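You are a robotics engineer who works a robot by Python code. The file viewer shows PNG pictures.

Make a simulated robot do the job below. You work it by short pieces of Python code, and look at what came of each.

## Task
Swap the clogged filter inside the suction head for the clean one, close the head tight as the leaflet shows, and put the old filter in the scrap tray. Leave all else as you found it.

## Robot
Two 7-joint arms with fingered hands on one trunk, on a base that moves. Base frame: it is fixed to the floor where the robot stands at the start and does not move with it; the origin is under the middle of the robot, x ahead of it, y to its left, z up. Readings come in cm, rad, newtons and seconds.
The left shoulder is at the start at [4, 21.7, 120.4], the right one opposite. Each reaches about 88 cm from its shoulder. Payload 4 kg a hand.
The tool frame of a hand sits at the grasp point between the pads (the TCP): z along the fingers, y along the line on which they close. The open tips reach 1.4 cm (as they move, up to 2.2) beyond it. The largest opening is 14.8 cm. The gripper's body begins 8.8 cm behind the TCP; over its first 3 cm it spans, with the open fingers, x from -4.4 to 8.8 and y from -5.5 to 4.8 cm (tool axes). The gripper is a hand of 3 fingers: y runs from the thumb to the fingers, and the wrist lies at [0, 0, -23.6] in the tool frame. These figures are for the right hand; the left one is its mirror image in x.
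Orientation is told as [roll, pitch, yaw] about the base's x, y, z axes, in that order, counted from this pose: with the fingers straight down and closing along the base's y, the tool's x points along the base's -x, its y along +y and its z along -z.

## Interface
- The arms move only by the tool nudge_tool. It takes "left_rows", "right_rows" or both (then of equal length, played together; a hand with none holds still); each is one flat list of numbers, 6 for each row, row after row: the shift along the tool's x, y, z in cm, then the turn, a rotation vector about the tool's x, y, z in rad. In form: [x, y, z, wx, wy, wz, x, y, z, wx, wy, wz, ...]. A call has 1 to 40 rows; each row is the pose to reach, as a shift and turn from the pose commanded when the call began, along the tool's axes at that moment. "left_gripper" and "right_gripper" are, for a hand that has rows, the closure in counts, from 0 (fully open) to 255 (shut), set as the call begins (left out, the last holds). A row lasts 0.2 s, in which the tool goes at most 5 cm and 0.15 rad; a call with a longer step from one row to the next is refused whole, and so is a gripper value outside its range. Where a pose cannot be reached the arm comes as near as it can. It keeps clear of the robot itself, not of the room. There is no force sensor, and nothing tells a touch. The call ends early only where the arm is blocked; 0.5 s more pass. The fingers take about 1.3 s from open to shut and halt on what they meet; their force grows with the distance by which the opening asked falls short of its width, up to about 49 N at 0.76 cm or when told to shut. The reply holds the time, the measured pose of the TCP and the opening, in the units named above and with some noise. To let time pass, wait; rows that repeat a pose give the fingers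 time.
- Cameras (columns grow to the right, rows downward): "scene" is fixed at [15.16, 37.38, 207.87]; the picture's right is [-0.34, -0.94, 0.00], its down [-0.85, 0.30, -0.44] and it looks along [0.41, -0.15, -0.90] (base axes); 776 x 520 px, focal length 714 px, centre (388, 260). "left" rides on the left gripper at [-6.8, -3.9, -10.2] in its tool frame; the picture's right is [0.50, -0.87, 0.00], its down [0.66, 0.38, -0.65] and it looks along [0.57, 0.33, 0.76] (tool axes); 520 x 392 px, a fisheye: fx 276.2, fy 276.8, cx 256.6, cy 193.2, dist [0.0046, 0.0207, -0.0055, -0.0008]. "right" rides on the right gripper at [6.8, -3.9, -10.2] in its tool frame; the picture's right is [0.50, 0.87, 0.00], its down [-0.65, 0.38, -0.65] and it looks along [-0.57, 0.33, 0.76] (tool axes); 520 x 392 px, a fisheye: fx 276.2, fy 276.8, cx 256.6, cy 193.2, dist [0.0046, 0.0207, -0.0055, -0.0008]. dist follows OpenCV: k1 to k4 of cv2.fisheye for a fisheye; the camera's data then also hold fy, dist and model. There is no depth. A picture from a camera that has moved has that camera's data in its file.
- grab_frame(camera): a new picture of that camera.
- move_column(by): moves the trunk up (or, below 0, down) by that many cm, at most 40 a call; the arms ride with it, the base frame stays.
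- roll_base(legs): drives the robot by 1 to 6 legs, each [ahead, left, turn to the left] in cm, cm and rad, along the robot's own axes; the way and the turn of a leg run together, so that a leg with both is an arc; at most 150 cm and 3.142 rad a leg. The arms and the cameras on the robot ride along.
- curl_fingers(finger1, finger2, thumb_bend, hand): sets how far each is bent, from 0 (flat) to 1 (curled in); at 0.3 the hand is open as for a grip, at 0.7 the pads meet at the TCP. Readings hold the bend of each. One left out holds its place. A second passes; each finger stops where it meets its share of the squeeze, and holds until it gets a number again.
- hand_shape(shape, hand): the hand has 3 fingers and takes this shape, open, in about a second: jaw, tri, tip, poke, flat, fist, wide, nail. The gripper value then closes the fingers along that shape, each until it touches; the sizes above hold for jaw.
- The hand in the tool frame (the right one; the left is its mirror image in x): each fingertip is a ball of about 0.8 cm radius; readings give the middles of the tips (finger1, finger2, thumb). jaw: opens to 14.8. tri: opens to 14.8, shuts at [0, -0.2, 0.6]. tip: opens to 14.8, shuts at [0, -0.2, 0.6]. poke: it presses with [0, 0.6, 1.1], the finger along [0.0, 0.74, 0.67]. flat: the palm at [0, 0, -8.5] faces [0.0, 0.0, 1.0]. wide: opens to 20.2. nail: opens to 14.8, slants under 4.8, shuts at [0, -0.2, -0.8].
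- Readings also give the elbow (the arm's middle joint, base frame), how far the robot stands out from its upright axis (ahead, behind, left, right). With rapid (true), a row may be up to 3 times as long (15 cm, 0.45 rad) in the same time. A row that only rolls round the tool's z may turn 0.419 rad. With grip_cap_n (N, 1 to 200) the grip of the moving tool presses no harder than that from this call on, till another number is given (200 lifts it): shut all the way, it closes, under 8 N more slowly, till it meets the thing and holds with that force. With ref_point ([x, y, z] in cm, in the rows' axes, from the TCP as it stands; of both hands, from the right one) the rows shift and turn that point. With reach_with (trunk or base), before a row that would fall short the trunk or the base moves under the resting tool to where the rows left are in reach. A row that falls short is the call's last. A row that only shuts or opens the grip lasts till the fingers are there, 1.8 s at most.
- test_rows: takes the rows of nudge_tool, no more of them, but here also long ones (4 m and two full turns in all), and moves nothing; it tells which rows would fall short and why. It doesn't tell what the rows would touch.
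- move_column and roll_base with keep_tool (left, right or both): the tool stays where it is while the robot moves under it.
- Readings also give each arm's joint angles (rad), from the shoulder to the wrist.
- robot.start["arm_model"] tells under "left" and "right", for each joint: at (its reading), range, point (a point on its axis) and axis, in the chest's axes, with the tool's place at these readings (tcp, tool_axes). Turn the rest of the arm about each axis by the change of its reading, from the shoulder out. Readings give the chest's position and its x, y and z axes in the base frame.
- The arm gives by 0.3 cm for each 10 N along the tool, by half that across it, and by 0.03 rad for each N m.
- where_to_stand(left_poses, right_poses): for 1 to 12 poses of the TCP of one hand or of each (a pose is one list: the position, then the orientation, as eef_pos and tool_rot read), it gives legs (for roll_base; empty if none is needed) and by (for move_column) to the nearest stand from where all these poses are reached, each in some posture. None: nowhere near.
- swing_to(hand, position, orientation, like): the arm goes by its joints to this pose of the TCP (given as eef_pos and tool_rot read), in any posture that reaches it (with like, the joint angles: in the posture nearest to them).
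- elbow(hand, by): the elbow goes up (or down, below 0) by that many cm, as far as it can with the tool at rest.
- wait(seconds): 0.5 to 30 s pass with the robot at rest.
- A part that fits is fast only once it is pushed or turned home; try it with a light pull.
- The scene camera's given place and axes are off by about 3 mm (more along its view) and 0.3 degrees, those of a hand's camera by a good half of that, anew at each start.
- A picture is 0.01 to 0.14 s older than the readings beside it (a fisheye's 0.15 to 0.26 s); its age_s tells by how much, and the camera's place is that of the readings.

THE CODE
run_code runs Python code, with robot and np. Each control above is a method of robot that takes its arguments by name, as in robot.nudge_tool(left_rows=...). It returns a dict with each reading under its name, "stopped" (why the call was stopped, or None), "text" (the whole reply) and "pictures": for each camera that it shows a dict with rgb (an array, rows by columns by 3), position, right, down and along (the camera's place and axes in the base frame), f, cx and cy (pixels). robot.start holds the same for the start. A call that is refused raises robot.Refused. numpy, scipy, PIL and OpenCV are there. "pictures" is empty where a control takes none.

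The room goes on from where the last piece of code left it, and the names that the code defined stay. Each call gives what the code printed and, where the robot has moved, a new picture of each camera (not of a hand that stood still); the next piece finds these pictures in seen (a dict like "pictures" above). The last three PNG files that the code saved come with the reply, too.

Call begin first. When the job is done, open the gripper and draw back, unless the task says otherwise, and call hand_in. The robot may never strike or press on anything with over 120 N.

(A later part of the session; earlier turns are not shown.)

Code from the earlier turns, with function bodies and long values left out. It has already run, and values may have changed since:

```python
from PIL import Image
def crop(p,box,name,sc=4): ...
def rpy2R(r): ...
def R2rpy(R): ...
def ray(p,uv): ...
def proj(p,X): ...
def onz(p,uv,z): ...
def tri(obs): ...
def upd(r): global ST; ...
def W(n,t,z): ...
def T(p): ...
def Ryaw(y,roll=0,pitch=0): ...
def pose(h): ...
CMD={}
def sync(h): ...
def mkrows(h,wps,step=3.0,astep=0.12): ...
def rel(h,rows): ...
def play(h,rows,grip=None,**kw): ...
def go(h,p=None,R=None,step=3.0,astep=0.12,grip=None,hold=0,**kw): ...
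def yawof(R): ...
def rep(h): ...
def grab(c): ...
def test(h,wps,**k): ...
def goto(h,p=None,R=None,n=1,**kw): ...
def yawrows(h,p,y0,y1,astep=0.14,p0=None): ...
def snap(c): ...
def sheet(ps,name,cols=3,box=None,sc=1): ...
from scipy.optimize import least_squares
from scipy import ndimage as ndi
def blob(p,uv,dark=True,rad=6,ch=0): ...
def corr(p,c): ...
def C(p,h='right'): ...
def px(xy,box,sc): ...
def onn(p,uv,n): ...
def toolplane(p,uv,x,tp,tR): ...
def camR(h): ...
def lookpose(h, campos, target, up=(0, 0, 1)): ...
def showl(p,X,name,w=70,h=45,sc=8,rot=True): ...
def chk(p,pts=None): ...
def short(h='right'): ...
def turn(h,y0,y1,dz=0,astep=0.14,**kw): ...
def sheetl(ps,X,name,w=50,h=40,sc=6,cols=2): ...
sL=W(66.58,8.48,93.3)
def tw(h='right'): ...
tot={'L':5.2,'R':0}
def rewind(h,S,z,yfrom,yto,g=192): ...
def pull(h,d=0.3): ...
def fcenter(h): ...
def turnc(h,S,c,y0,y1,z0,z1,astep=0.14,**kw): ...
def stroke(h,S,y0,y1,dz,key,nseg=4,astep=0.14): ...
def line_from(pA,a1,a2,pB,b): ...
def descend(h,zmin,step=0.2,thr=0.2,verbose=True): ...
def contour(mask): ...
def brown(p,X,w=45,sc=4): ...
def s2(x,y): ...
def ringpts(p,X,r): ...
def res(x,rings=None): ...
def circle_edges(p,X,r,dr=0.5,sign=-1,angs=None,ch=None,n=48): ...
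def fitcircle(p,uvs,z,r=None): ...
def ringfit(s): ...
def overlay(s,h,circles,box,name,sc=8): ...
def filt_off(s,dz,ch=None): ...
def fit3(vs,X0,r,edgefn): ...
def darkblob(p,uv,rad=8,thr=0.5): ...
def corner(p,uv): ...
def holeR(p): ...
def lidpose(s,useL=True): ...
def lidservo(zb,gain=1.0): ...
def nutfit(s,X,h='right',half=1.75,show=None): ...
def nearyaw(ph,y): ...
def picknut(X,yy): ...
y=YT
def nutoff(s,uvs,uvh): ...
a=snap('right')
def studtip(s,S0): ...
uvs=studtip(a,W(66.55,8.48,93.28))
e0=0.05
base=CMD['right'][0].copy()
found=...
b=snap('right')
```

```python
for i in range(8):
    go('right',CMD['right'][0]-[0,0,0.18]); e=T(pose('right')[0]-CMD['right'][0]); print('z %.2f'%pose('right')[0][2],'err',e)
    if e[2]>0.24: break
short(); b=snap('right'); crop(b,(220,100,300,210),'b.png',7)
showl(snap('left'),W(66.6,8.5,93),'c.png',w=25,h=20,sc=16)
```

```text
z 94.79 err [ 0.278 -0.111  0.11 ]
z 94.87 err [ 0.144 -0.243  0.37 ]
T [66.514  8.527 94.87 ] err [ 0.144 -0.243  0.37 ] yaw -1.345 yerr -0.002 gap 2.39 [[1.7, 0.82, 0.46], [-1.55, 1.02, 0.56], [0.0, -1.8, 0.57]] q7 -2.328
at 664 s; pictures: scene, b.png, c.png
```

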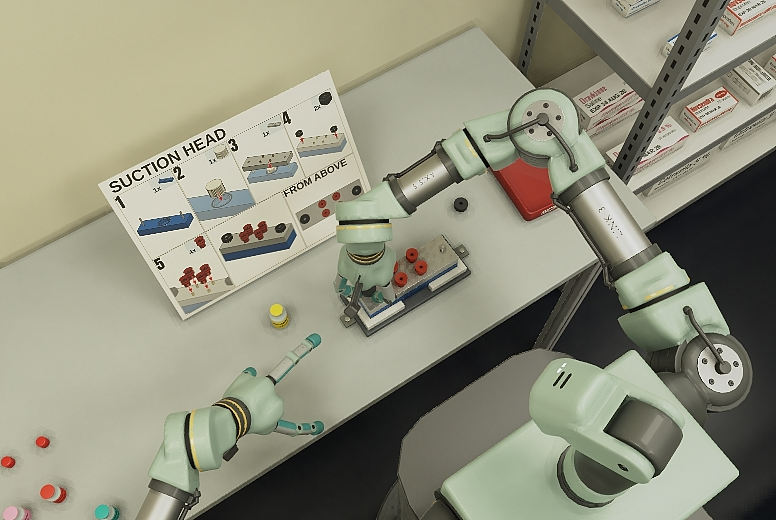

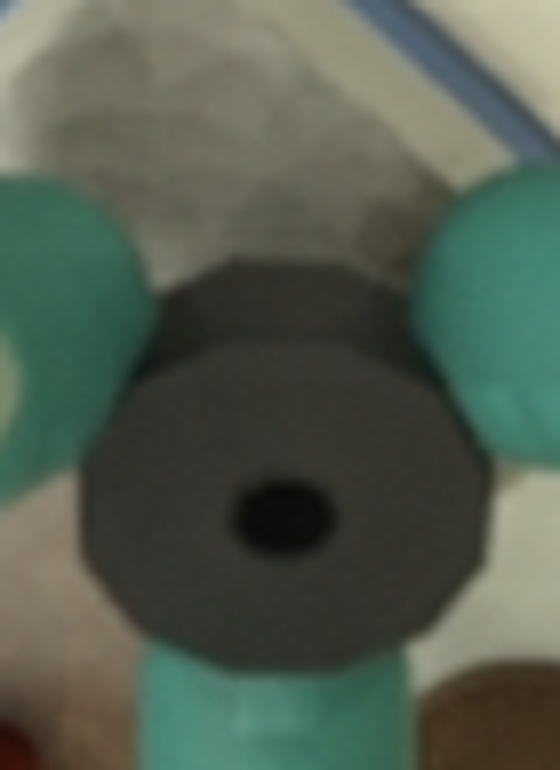

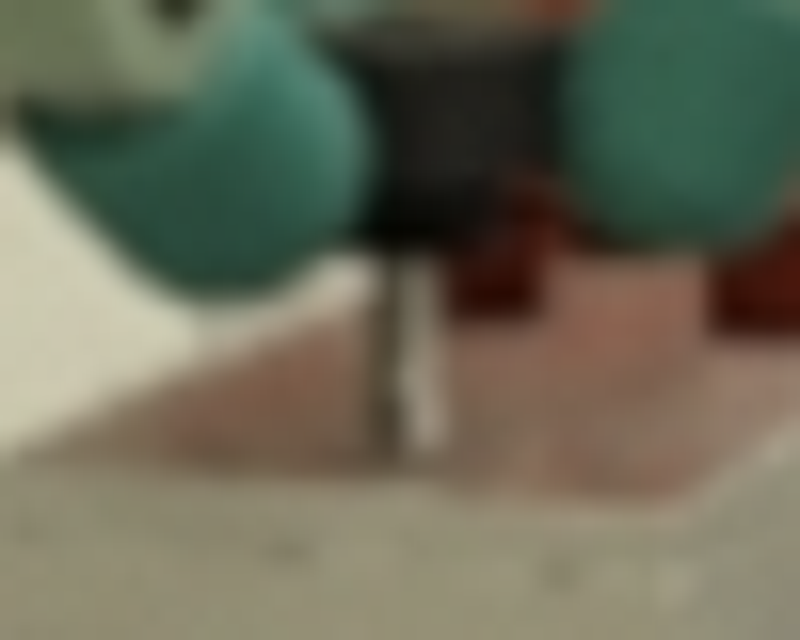

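```python
def greenlow(l,X=None):
    uv=proj(l,sL if X is None else X); u,v=int(uv[0]),int(uv[1])
    w=l['rgb'][v-14:v+24,u-22:u+22].astype(float)
    dark=np.clip(48-w.max(2),0,20); yy,xx=np.mgrid[v-14:v+24,u-22:u+22]
    dark*= (np.abs(xx-uv[0])<9)
    return (dark*yy).sum()/dark.sum(),(dark*xx).sum()/dark.sum()
def spiral(cen,zc,k0,k1,check,pitch=0.075,ds=0.04):
    # points of an Archimedean spiral, evenly spaced
    th=0.0; pts=[]
    for i in range(400):
        r=pitch*th/(2*np.pi); pts.append((r*np.cos(th),r*np.sin(th))); th+=ds/max(np.hypot(r,pitch/(2*np.pi)),0.025)
    R=CMD['right'][1]
    for k in range(k0,k1):
        seg=pts[k*6:(k+1)*6]
        play('right',[(np.array([cen[0],cen[1],zc])+W(a,b,0),R) for a,b in seg])
        if check(k,seg[-1]): return True
    return False
cen=W(66.37,8.65,0)
go('right',[cen[0],cen[1],95.3],step=0.3); go('right',[cen[0],cen[1],94.78],step=0.15,hold=1)
g0=greenlow(snap('left')); print(g0)
def check(k,pt):
    g=greenlow(grab('left')); print(k,np.round(pt,2),T(pose('right')[0]),np.round(np.array(g)-g0,2))
    return g[0]-g0[0]<-1.0
found=spiral(cen,94.78,0,14,check); print(found)
showl(snap('left'),W(66.6,8.5,93),'c.png',w=25,h=20,sc=16); crop(snap('right'),(220,100,300,210),'b.png',7)
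```

```text
(np.float64(181.96447688564476), np.float64(260.5688564476886))
0 [ 0.05 -0.04] [66.49  8.43 94.74] [ 0.38 -0.45]
1 [-0.06  0.08] [66.46   8.602 94.9  ] [1.82 0.18]
2 [-0.04 -0.12] [66.558  8.455 94.83 ] [ 1.34 -0.83]
3 [ 0.15 -0.02] [66.703  8.544 94.97 ] [ 0.45 -0.29]
4 [0.03 0.16] [66.572  8.554 94.91 ] [1.8 1.1]
5 [-0.17  0.07] [66.448  8.553 94.93 ] [ 1.06 -0.63]
6 [-0.12 -0.15] [66.379  8.436 94.95 ] [ 0.81 -1.41]
7 [ 0.1  -0.19] [66.595  8.395 94.87 ] [ 1.65 -0.8 ]
8 [0.23 0.01] [66.734  8.289 94.88 ] [0.62 0.2 ]
9 [0.11 0.21] [66.682  8.631 94.85 ] [0.59 0.5 ]
10 [-0.12  0.22] [66.632  8.591 94.72 ] [0.94 0.45]
11 [-0.26  0.04] [66.526  8.535 94.82 ] [ 1.27 -0.53]
12 [-0.2  -0.19] [66.356  8.256 94.84 ] [ 1.13 -1.48]
13 [ 0.02 -0.28] [66.582  8.213 94.7  ] [ 1.17 -0.81]
False
at 688 s; pictures: scene, right, c.png, b.png
```

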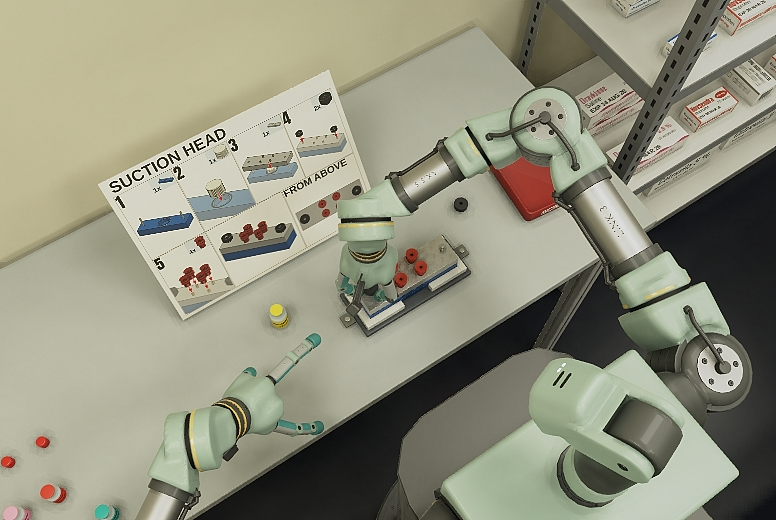

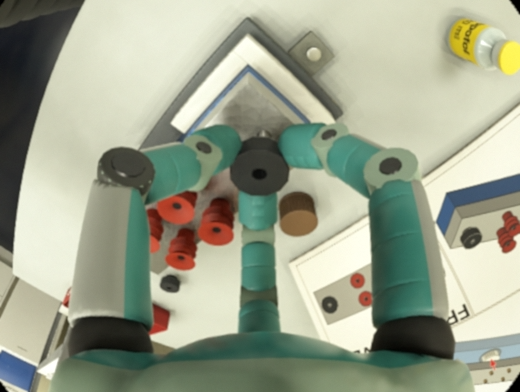

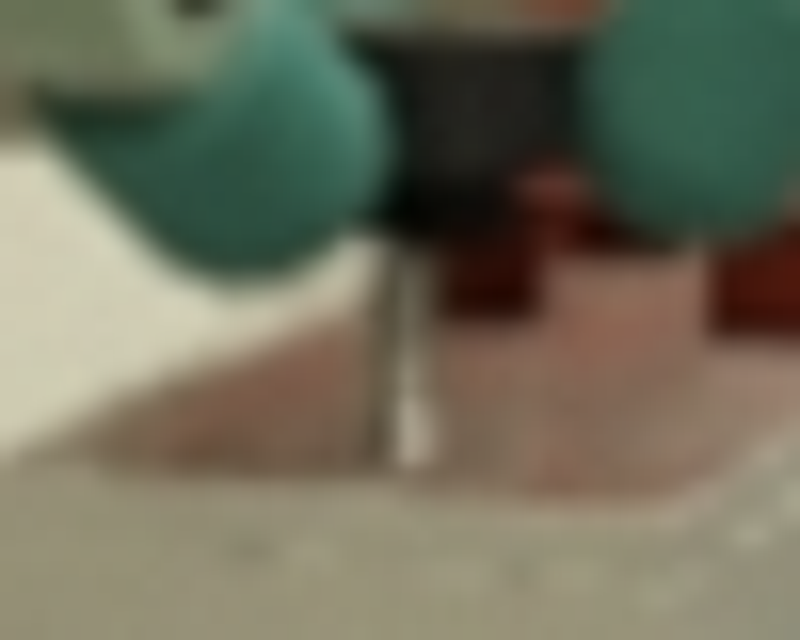

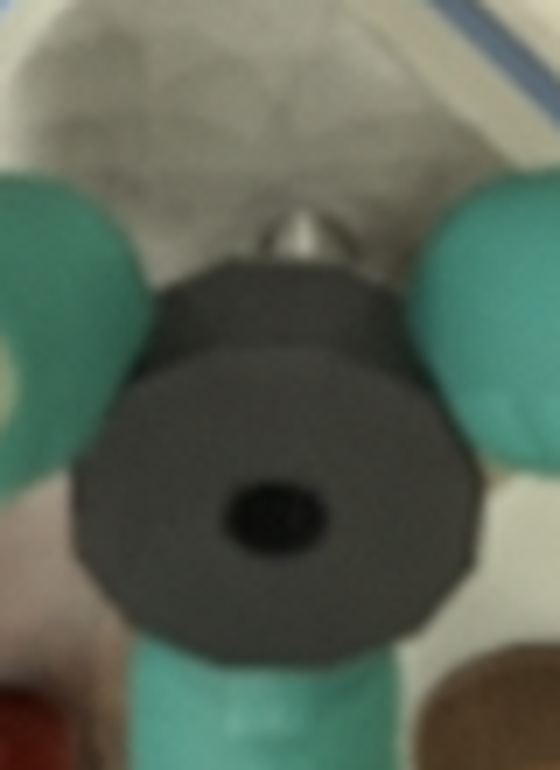

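```python
go('right',[cen[0],cen[1],96.2],step=0.4)
turn('right',y,2.46); y=2.46; sync('right')
goto('right',W(66.56,8.5,95.45),Ryaw(y),step=0.4); short()
def avg(c,n=4):
    ps=[snap(c)]+[grab(c) for i in range(n-1)]; o=dict(ps[0]); o['rgb']=np.mean([p['rgb'] for p in ps],0).astype(np.uint8); return o
def grid(p,box,name,sc=16,rot=False,gam=1.0):
    a=(255*(p['rgb']/255.)**gam).astype(np.uint8)
    im=Image.fromarray(a).crop(box).resize(((box[2]-box[0])*sc,(box[3]-box[1])*sc),Image.BICUBIC)
    if rot: im=im.rotate(180)
    im.save(name)
l=avg('left'); r_=avg('right')
uv=proj(l,sL).astype(int); LB=(uv[0]-22,uv[1]-18,uv[0]+22,uv[1]+26); print(LB)
grid(l,LB,'a.png',20,True,0.7); grid(r_,(225,110,295,205),'b.png',10,gam=0.7)
```

```text
T [66.327  8.263 95.54 ] err [-0.233 -0.237  0.09 ] yaw 2.459 yerr -0.001 gap 2.44 [[1.64, 0.91, 0.51], [-1.63, 0.89, 0.48], [0.05, -1.79, 0.49]] q7 0.129
(np.int64(242), np.int64(158), np.int64(286), np.int64(202))
at 697 s; pictures: scene, right, a.png, b.png
```

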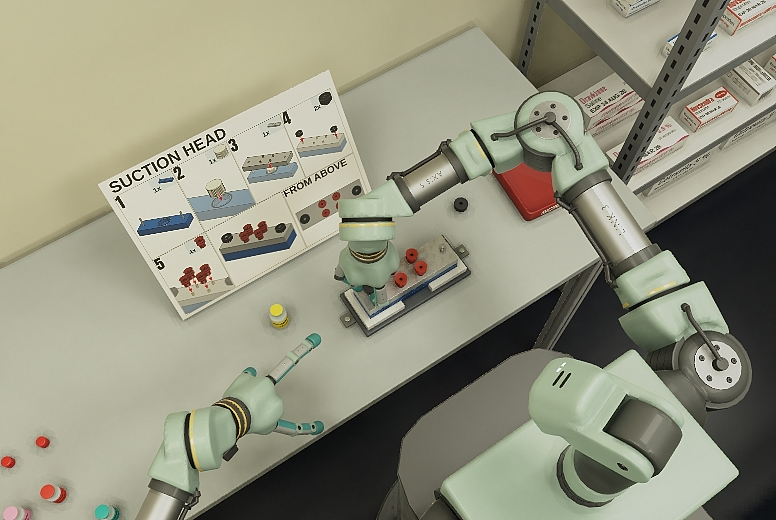

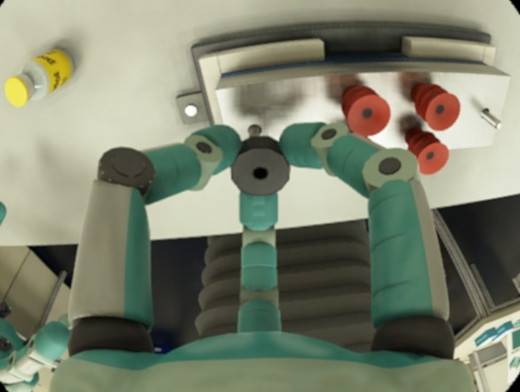

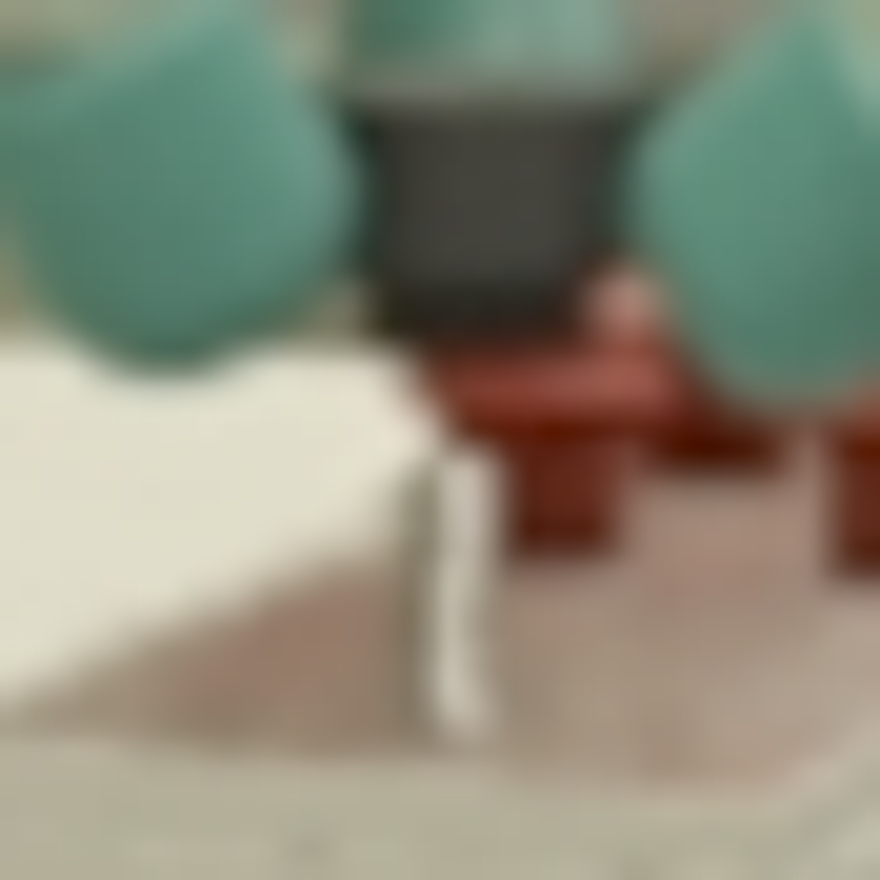

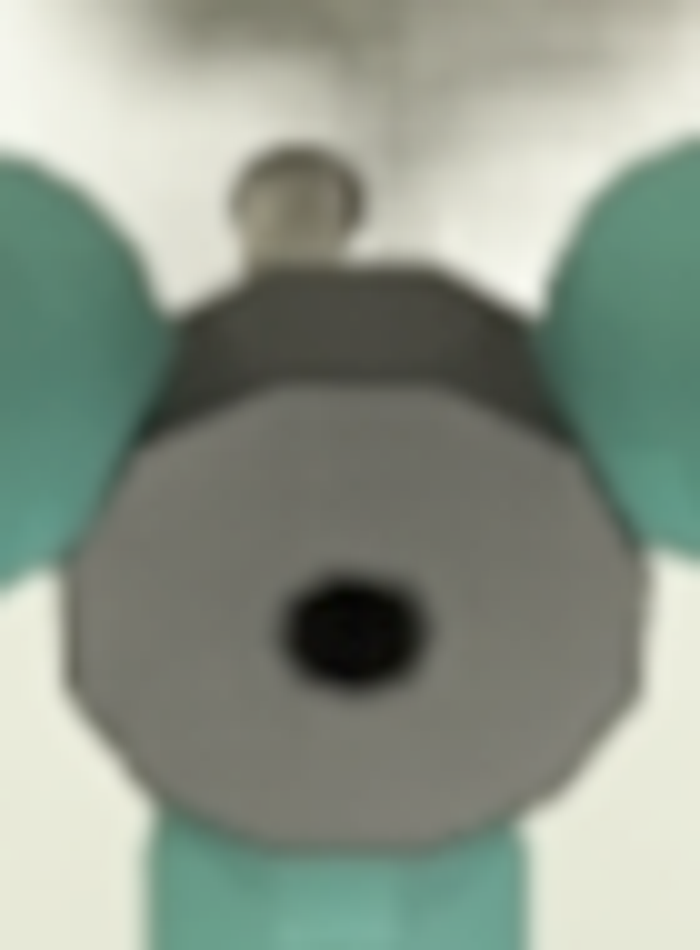

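```python
go('right',CMD['right'][0]+W(0.09,0.27,-0.3),step=0.2,hold=2); short()
l=avg('left'); r_=avg('right'); grid(l,LB,'a.png',20,True,0.7); grid(r_,(225,110,295,205),'b.png',10,gam=0.7)
```

```text
T [66.634  8.601 95.35 ] err [-0.016 -0.169  0.2  ] yaw 2.459 yerr -0.001 gap 2.43 [[1.68, 0.99, 0.52], [-1.63, 0.89, 0.48], [0.05, -1.79, 0.49]] q7 0.127
at 700 s; pictures: scene, a.png, b.png
```

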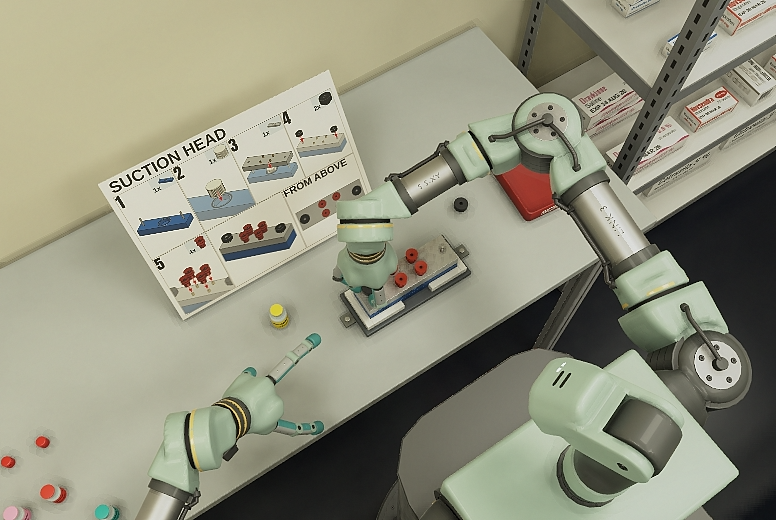

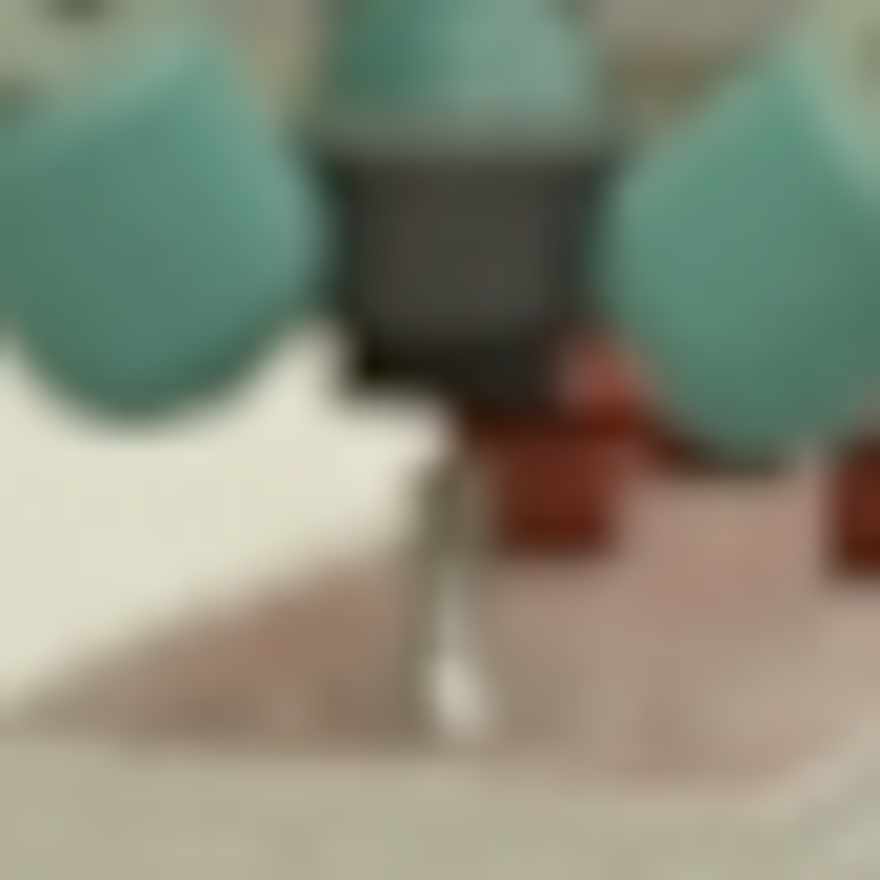

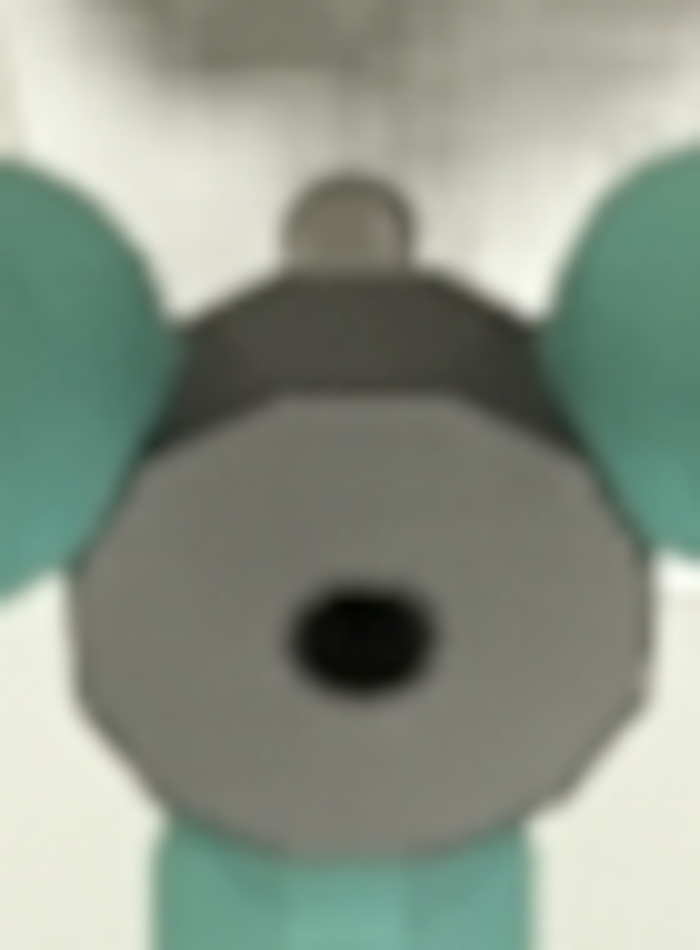

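```python
go('right',CMD['right'][0]+W(-0.03,0.06,0),hold=1); ls=[avg('left',2)]; rs=[avg('right',2)]
for i in range(3):
    go('right',CMD['right'][0]-[0,0,0.25],step=0.13,hold=1); short(); ls.append(avg('left',2)); rs.append(avg('right',2))
def sheet2(ps,box,name,sc,rot=False,gam=0.7,cols=4):
    sheet([{'rgb':np.array(Image.fromarray((255*(p['rgb']/255.)**gam).astype(np.uint8)).crop(box).rotate(180 if rot else 0))} for p in ps],name,cols,None,sc)
sheet2(ls,LB,'a.png',9,True); sheet2(rs,(225,110,295,205),'b.png',5.6)
```

```text
T [66.591  8.55  94.95 ] err [-0.029 -0.28   0.05 ] yaw 2.459 yerr -0.001 gap 2.39 [[1.61, 1.0, 0.52], [-1.57, 0.94, 0.49], [0.05, -1.79, 0.49]] q7 0.131
T [66.692  8.628 94.61 ] err [ 0.072 -0.202 -0.04 ] yaw 2.459 yerr -0.001 gap 2.43 [[1.56, 0.99, 0.46], [-1.6, 0.95, 0.54], [-0.02, -1.79, 0.51]] q7 0.131
T [66.524  8.658 94.39 ] err [-0.096 -0.172 -0.01 ] yaw 2.459 yerr -0.001 gap 2.43 [[1.77, 0.89, 0.45], [-1.53, 0.99, 0.49], [-0.02, -1.79, 0.51]] q7 0.136
at 709 s; pictures: scene, right, a.png, b.png
```

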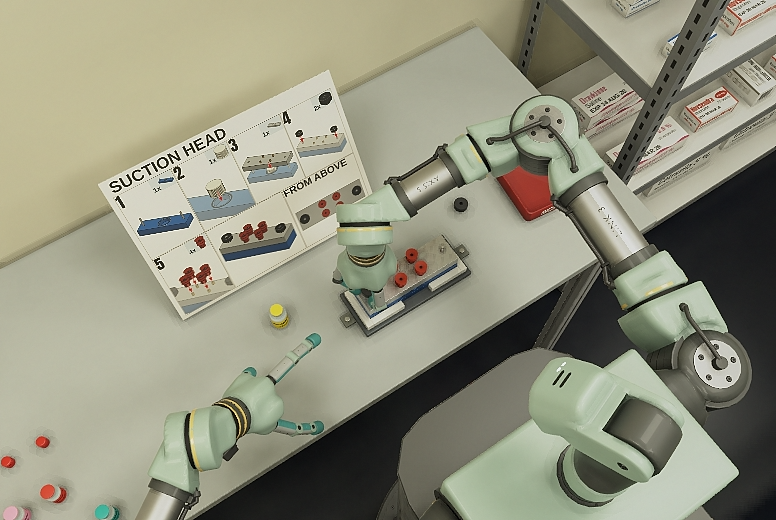

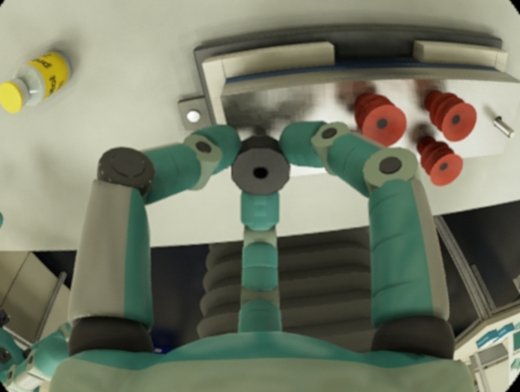

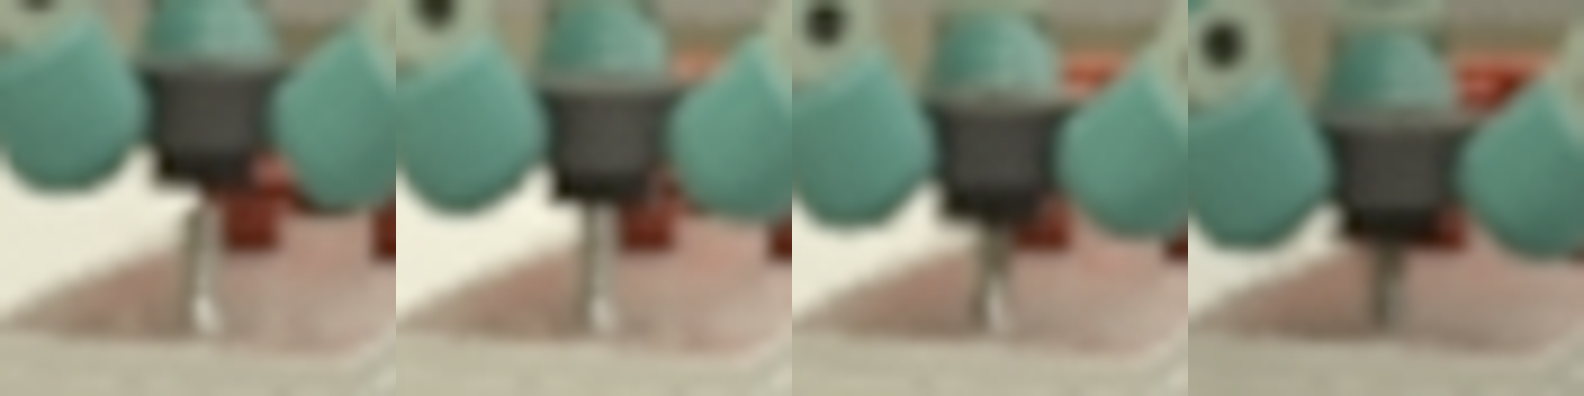

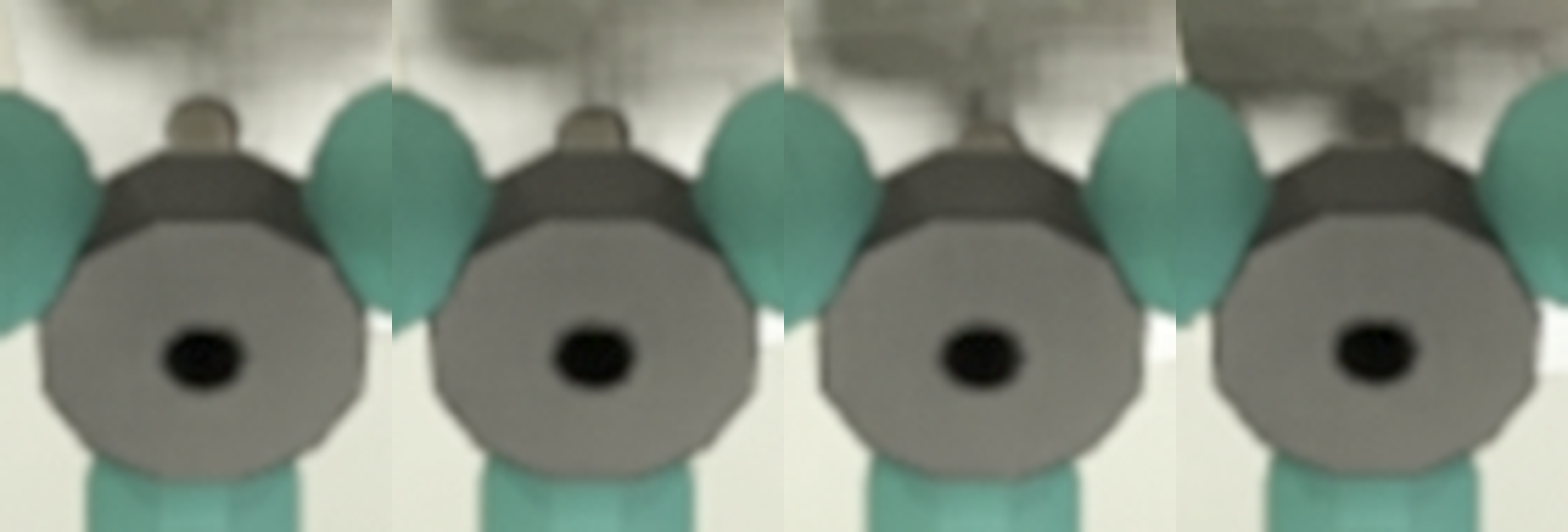

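```python
ls=[];rs=[]
for i in range(5):
    go('right',CMD['right'][0]-[0,0,0.2],step=0.1,hold=1); short(); ls.append(avg('left',2)); rs.append(avg('right',2))
    if (pose('right')[0]-CMD['right'][0])[2]>0.25: break
sheet2(ls,LB,'a.png',9,True); sheet2(rs,(225,110,295,205),'b.png',5.6)
```

```text
T [66.415  8.674 94.21 ] err [-0.205 -0.156  0.01 ] yaw 2.459 yerr -0.001 gap 2.51 [[1.63, 0.88, 0.49], [-1.57, 0.92, 0.52], [0.05, -1.83, 0.51]] q7 0.14
T [66.36   8.574 94.04 ] err [-0.26  -0.256  0.04 ] yaw 2.459 yerr -0.001 gap 2.48 [[1.63, 0.88, 0.49], [-1.57, 0.92, 0.52], [0.0, -1.84, 0.48]] q7 0.143
T [66.501  8.602 93.74 ] err [-0.119 -0.228 -0.06 ] yaw 2.459 yerr -0.001 gap 2.47 [[1.63, 0.88, 0.49], [-1.57, 0.92, 0.52], [0.0, -1.84, 0.48]] q7 0.141
T [66.602  8.64  93.74 ] err [-0.018 -0.19   0.14 ] yaw 2.459 yerr -0.001 gap 2.5 [[1.73, 0.94, 0.48], [-1.58, 1.07, 0.49], [0.0, -1.84, 0.48]] q7 0.145
T [66.609  8.669 93.7  ] err [-0.011 -0.161  0.3  ] yaw 2.459 yerr -0.001 gap 2.43 [[1.66, 0.99, 0.55], [-1.65, 0.91, 0.54], [0.0, -1.84, 0.48]] q7 0.143
at 720 s; pictures: scene, right, a.png, b.png
```

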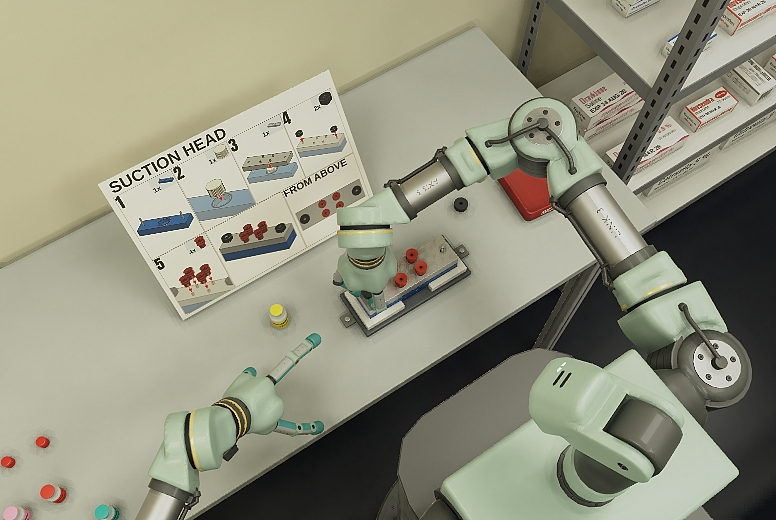

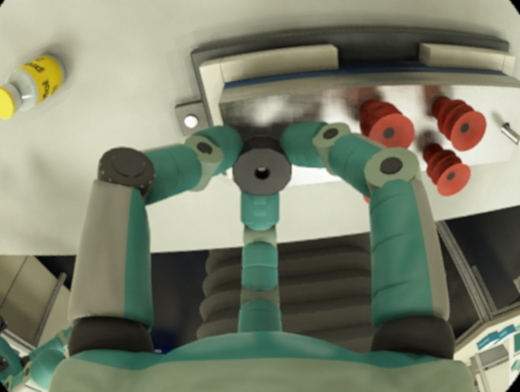

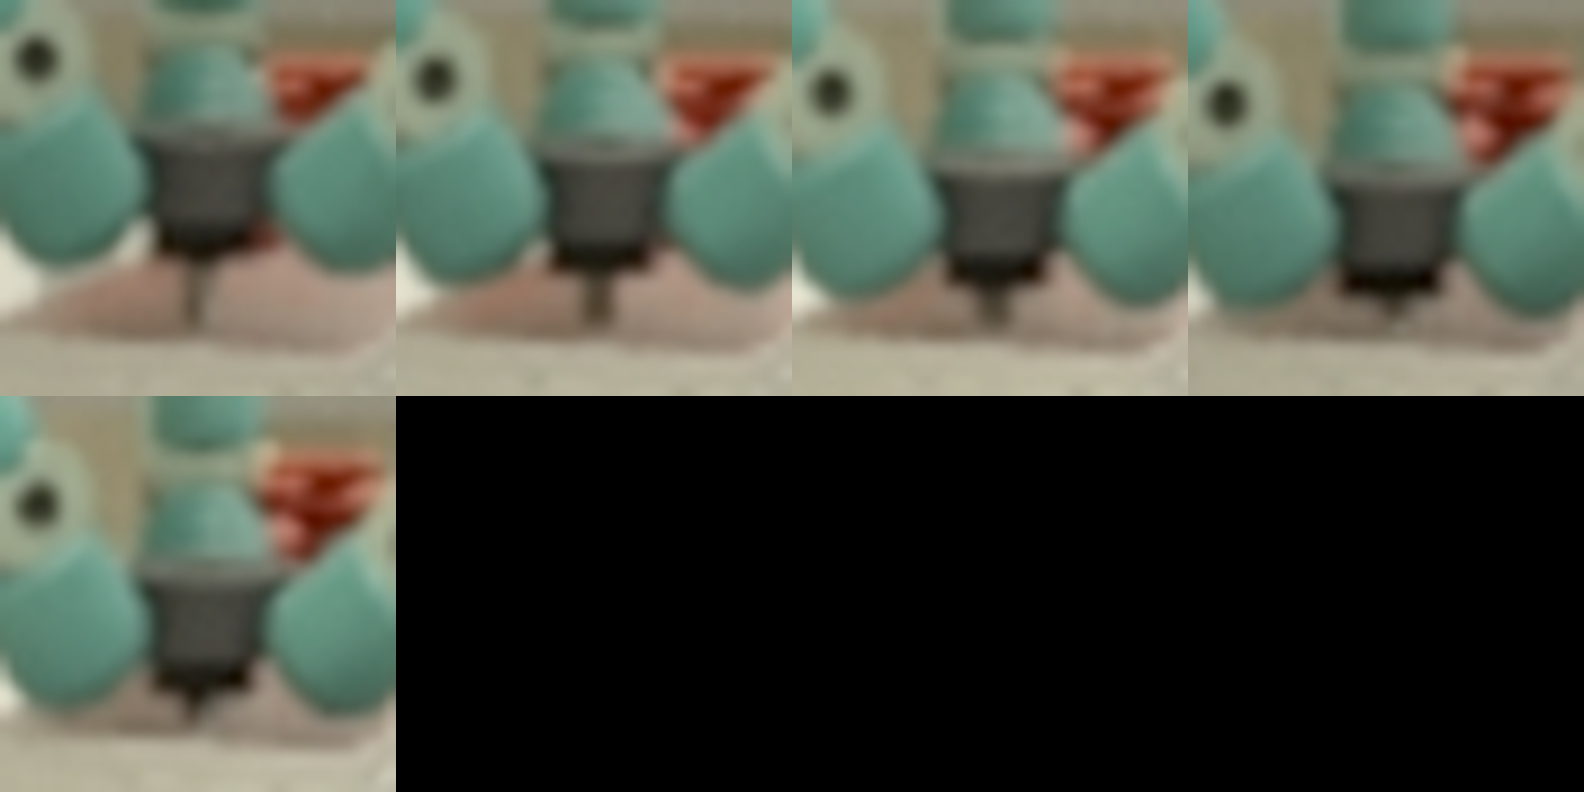

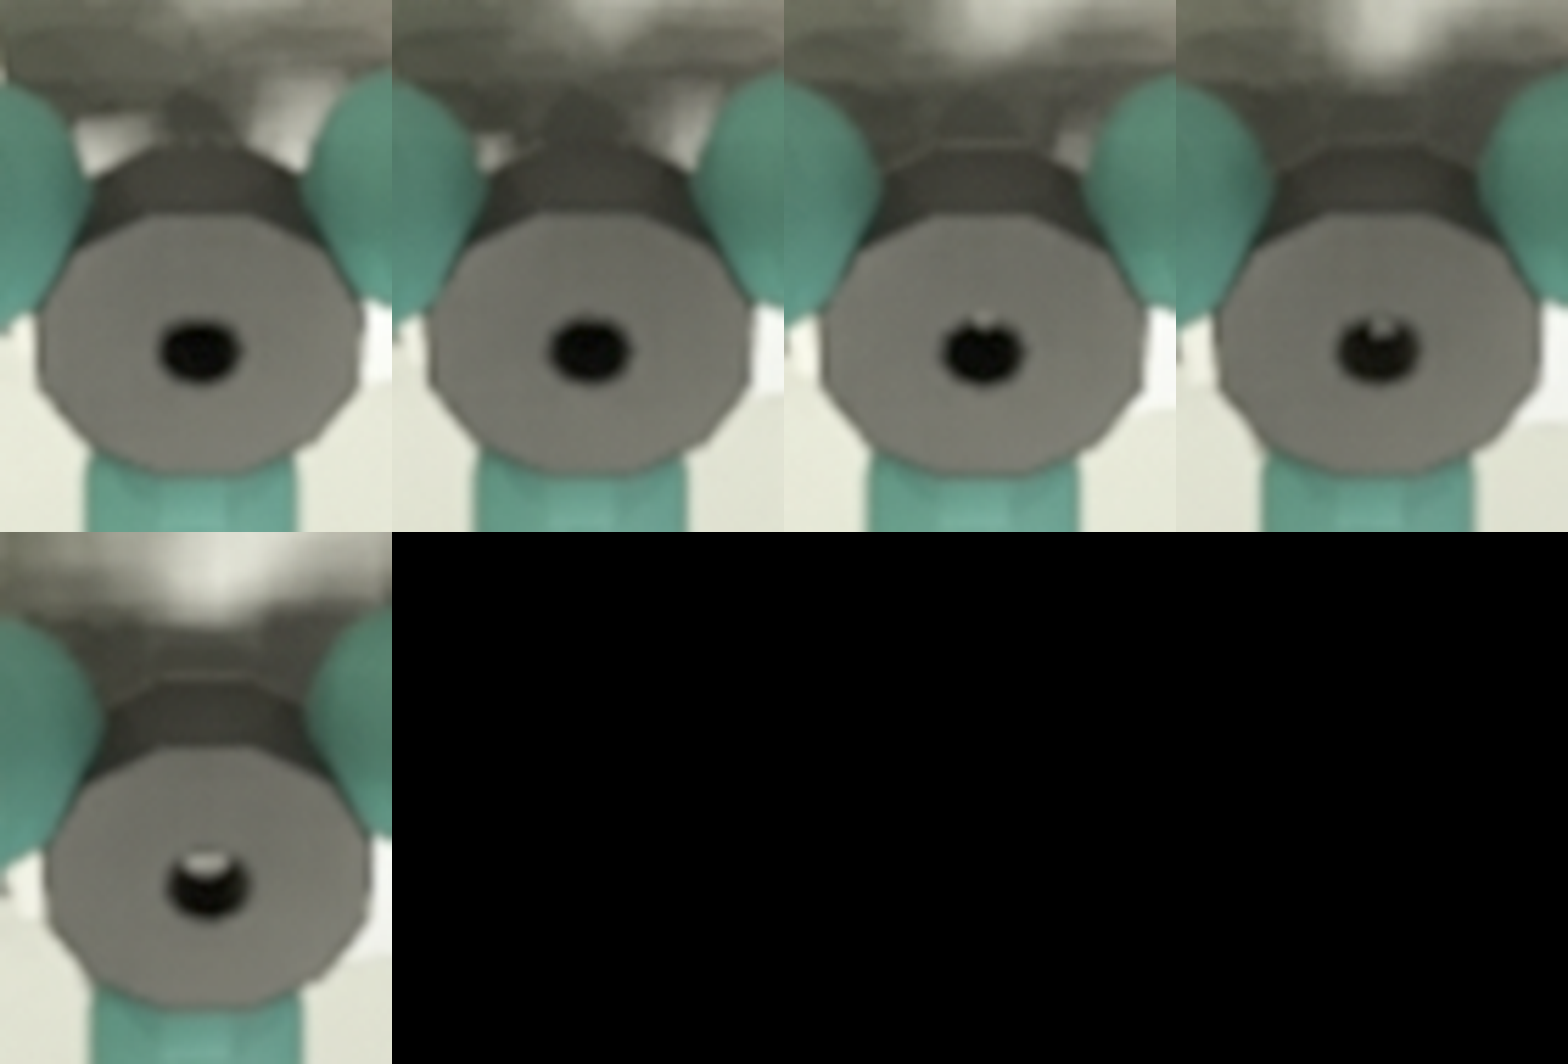

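```python
def nutphase(s):
    # nut's polygon in the hand camera, in the tool frame (nominal mount), from the far half of its top's outline
    p=dict(s); p['position']=np.array([6.8,-3.9,-10.2]); p['right']=np.array([0.5,0.866,0]); p['along']=np.array([-0.566,0.327,0.757]); p['down']=np.cross(p['along'],p['right'])
    hc=darkblob(s,(260,172),rad=10,thr=0.6)
    X=onz(p,(hc[0],171.5),-0.08); a0=np.arctan2(3.9,-6.8)
    g=ndi.gaussian_filter(s['rgb'][...,1].astype(float),0.5)
    for it in range(2):
        Q=[]
        for a in a0+np.linspace(-1.45,1.45,70):
            dr=0.3 if it==0 else 0.15
            rs=np.linspace(1.36-dr,1.36+dr,41); P=X+np.outer(rs,[np.cos(a),np.sin(a),0]); uv=proj(p,P)
            v=ndi.map_coordinates(g,[uv[:,1],uv[:,0]],order=3); d=np.gradient(v); k=d.argmax()
            if 0<k<40 and d[k]>0.15: Q.append(P[k,:2])
        Q=np.array(Q); best=None
        for ph in np.linspace(0,np.pi/6,4,endpoint=False):
            def f(x):
                d=Q-x[:2]; a=np.arctan2(d[:,1],d[:,0]); b=(a-x[2]+np.pi/12)%(np.pi/6)-np.pi/12
                return np.r_[np.linalg.norm(d,axis=1)*np.cos(b)-x[3],(x[3]-1.335)*0.5]
            so=least_squares(f,[X[0],X[1],ph,1.335],loss='cauchy',f_scale=0.02)
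            if best is None or so.cost<best.cost: best=so
        X=np.array([best.x[0],best.x[1],X[2]])
    return (best.x[2]+np.pi/12)%(np.pi/6)-np.pi/12
def tighten(S,y0,y1,dzrate,key,seg=0.26,lim=0.35,verbose=True,pics=None):
    y=y0; z=CMD['right'][0][2]; n=int(np.ceil(abs(y1-y0)/seg)); d=(y1-y0)/n
    c=fcenter('right'); ph0=nutphase(snap('right')); t0=tw(); out=[]
    for i in range(n):
        turnc('right',S,c,y,y+d,z,z+dzrate*d,astep=0.13); y+=d; z+=dzrate*d; tot[key]+=d
        s=grab('right'); ph=(nutphase(s)-ph0+np.pi/12)%(np.pi/6)-np.pi/12
        t=tw(); e=T(pose('right')[0]-CMD['right'][0]); out.append('%.2f:ph%.2f tw%.2f,%.2f'%(y,ph,t[0],t[1]))
        if np.abs(t[:2]).max()>lim or abs(t[0]+t[1])>0.4 or abs(ph)>0.12 or np.abs(e).max()>0.6:
            print(' | '.join(out)); print('RESIST at',y,'tot',tot[key],t,e); return y,False
    if verbose: print(' | '.join(out))
    return y,True
tot={'L':0,'R':0}
go('right',CMD['right'][0]+[0,0,0.1])
S=CMD['right'][0]+CMD['right'][1]@fcenter('right')
y,ok=tighten(S,y,-0.3,0.02,'L'); short()
a=avg('right',2); l=avg('left',2)
dz=pull('right',0.5); b=avg('right',2); l2=avg('left',2)
go('right',CMD['right'][0]-[0,0,0.4],step=0.2)
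sheet2([l,l2],LB,'a.png',12,True); sheet2([a,b],(225,110,295,205),'b.png',7)
```

```text
2.21:ph-0.07 tw-0.21,-0.15 | 1.96:ph-0.02 tw-0.03,0.02 | 1.71:ph-0.04 tw-0.03,0.02 | 1.46:ph-0.04 tw-0.05,0.02 | 1.21:ph-0.02 tw-0.05,0.02 | 0.95:ph-0.04 tw-0.05,0.02 | 0.70:ph-0.01 tw-0.05,0.02 | 0.45:ph-0.02 tw-0.05,0.02 | 0.20:ph-0.02 tw-0.05,0.06 | -0.05:ph-0.03 tw-0.05,0.06 | -0.30:ph-0.04 tw-0.05,0.06
T [66.717  8.519 93.56 ] err [ 0.106 -0.205  0.115] yaw -0.302 yerr -0.002 gap 2.48 [[1.6, 0.87, 0.49], [-1.67, 0.89, 0.46], [-0.02, -1.74, 0.48]] q7 2.742
pull 93.56 93.7 0.14000000000000057
at 737 s; pictures: scene, right, b.png
```

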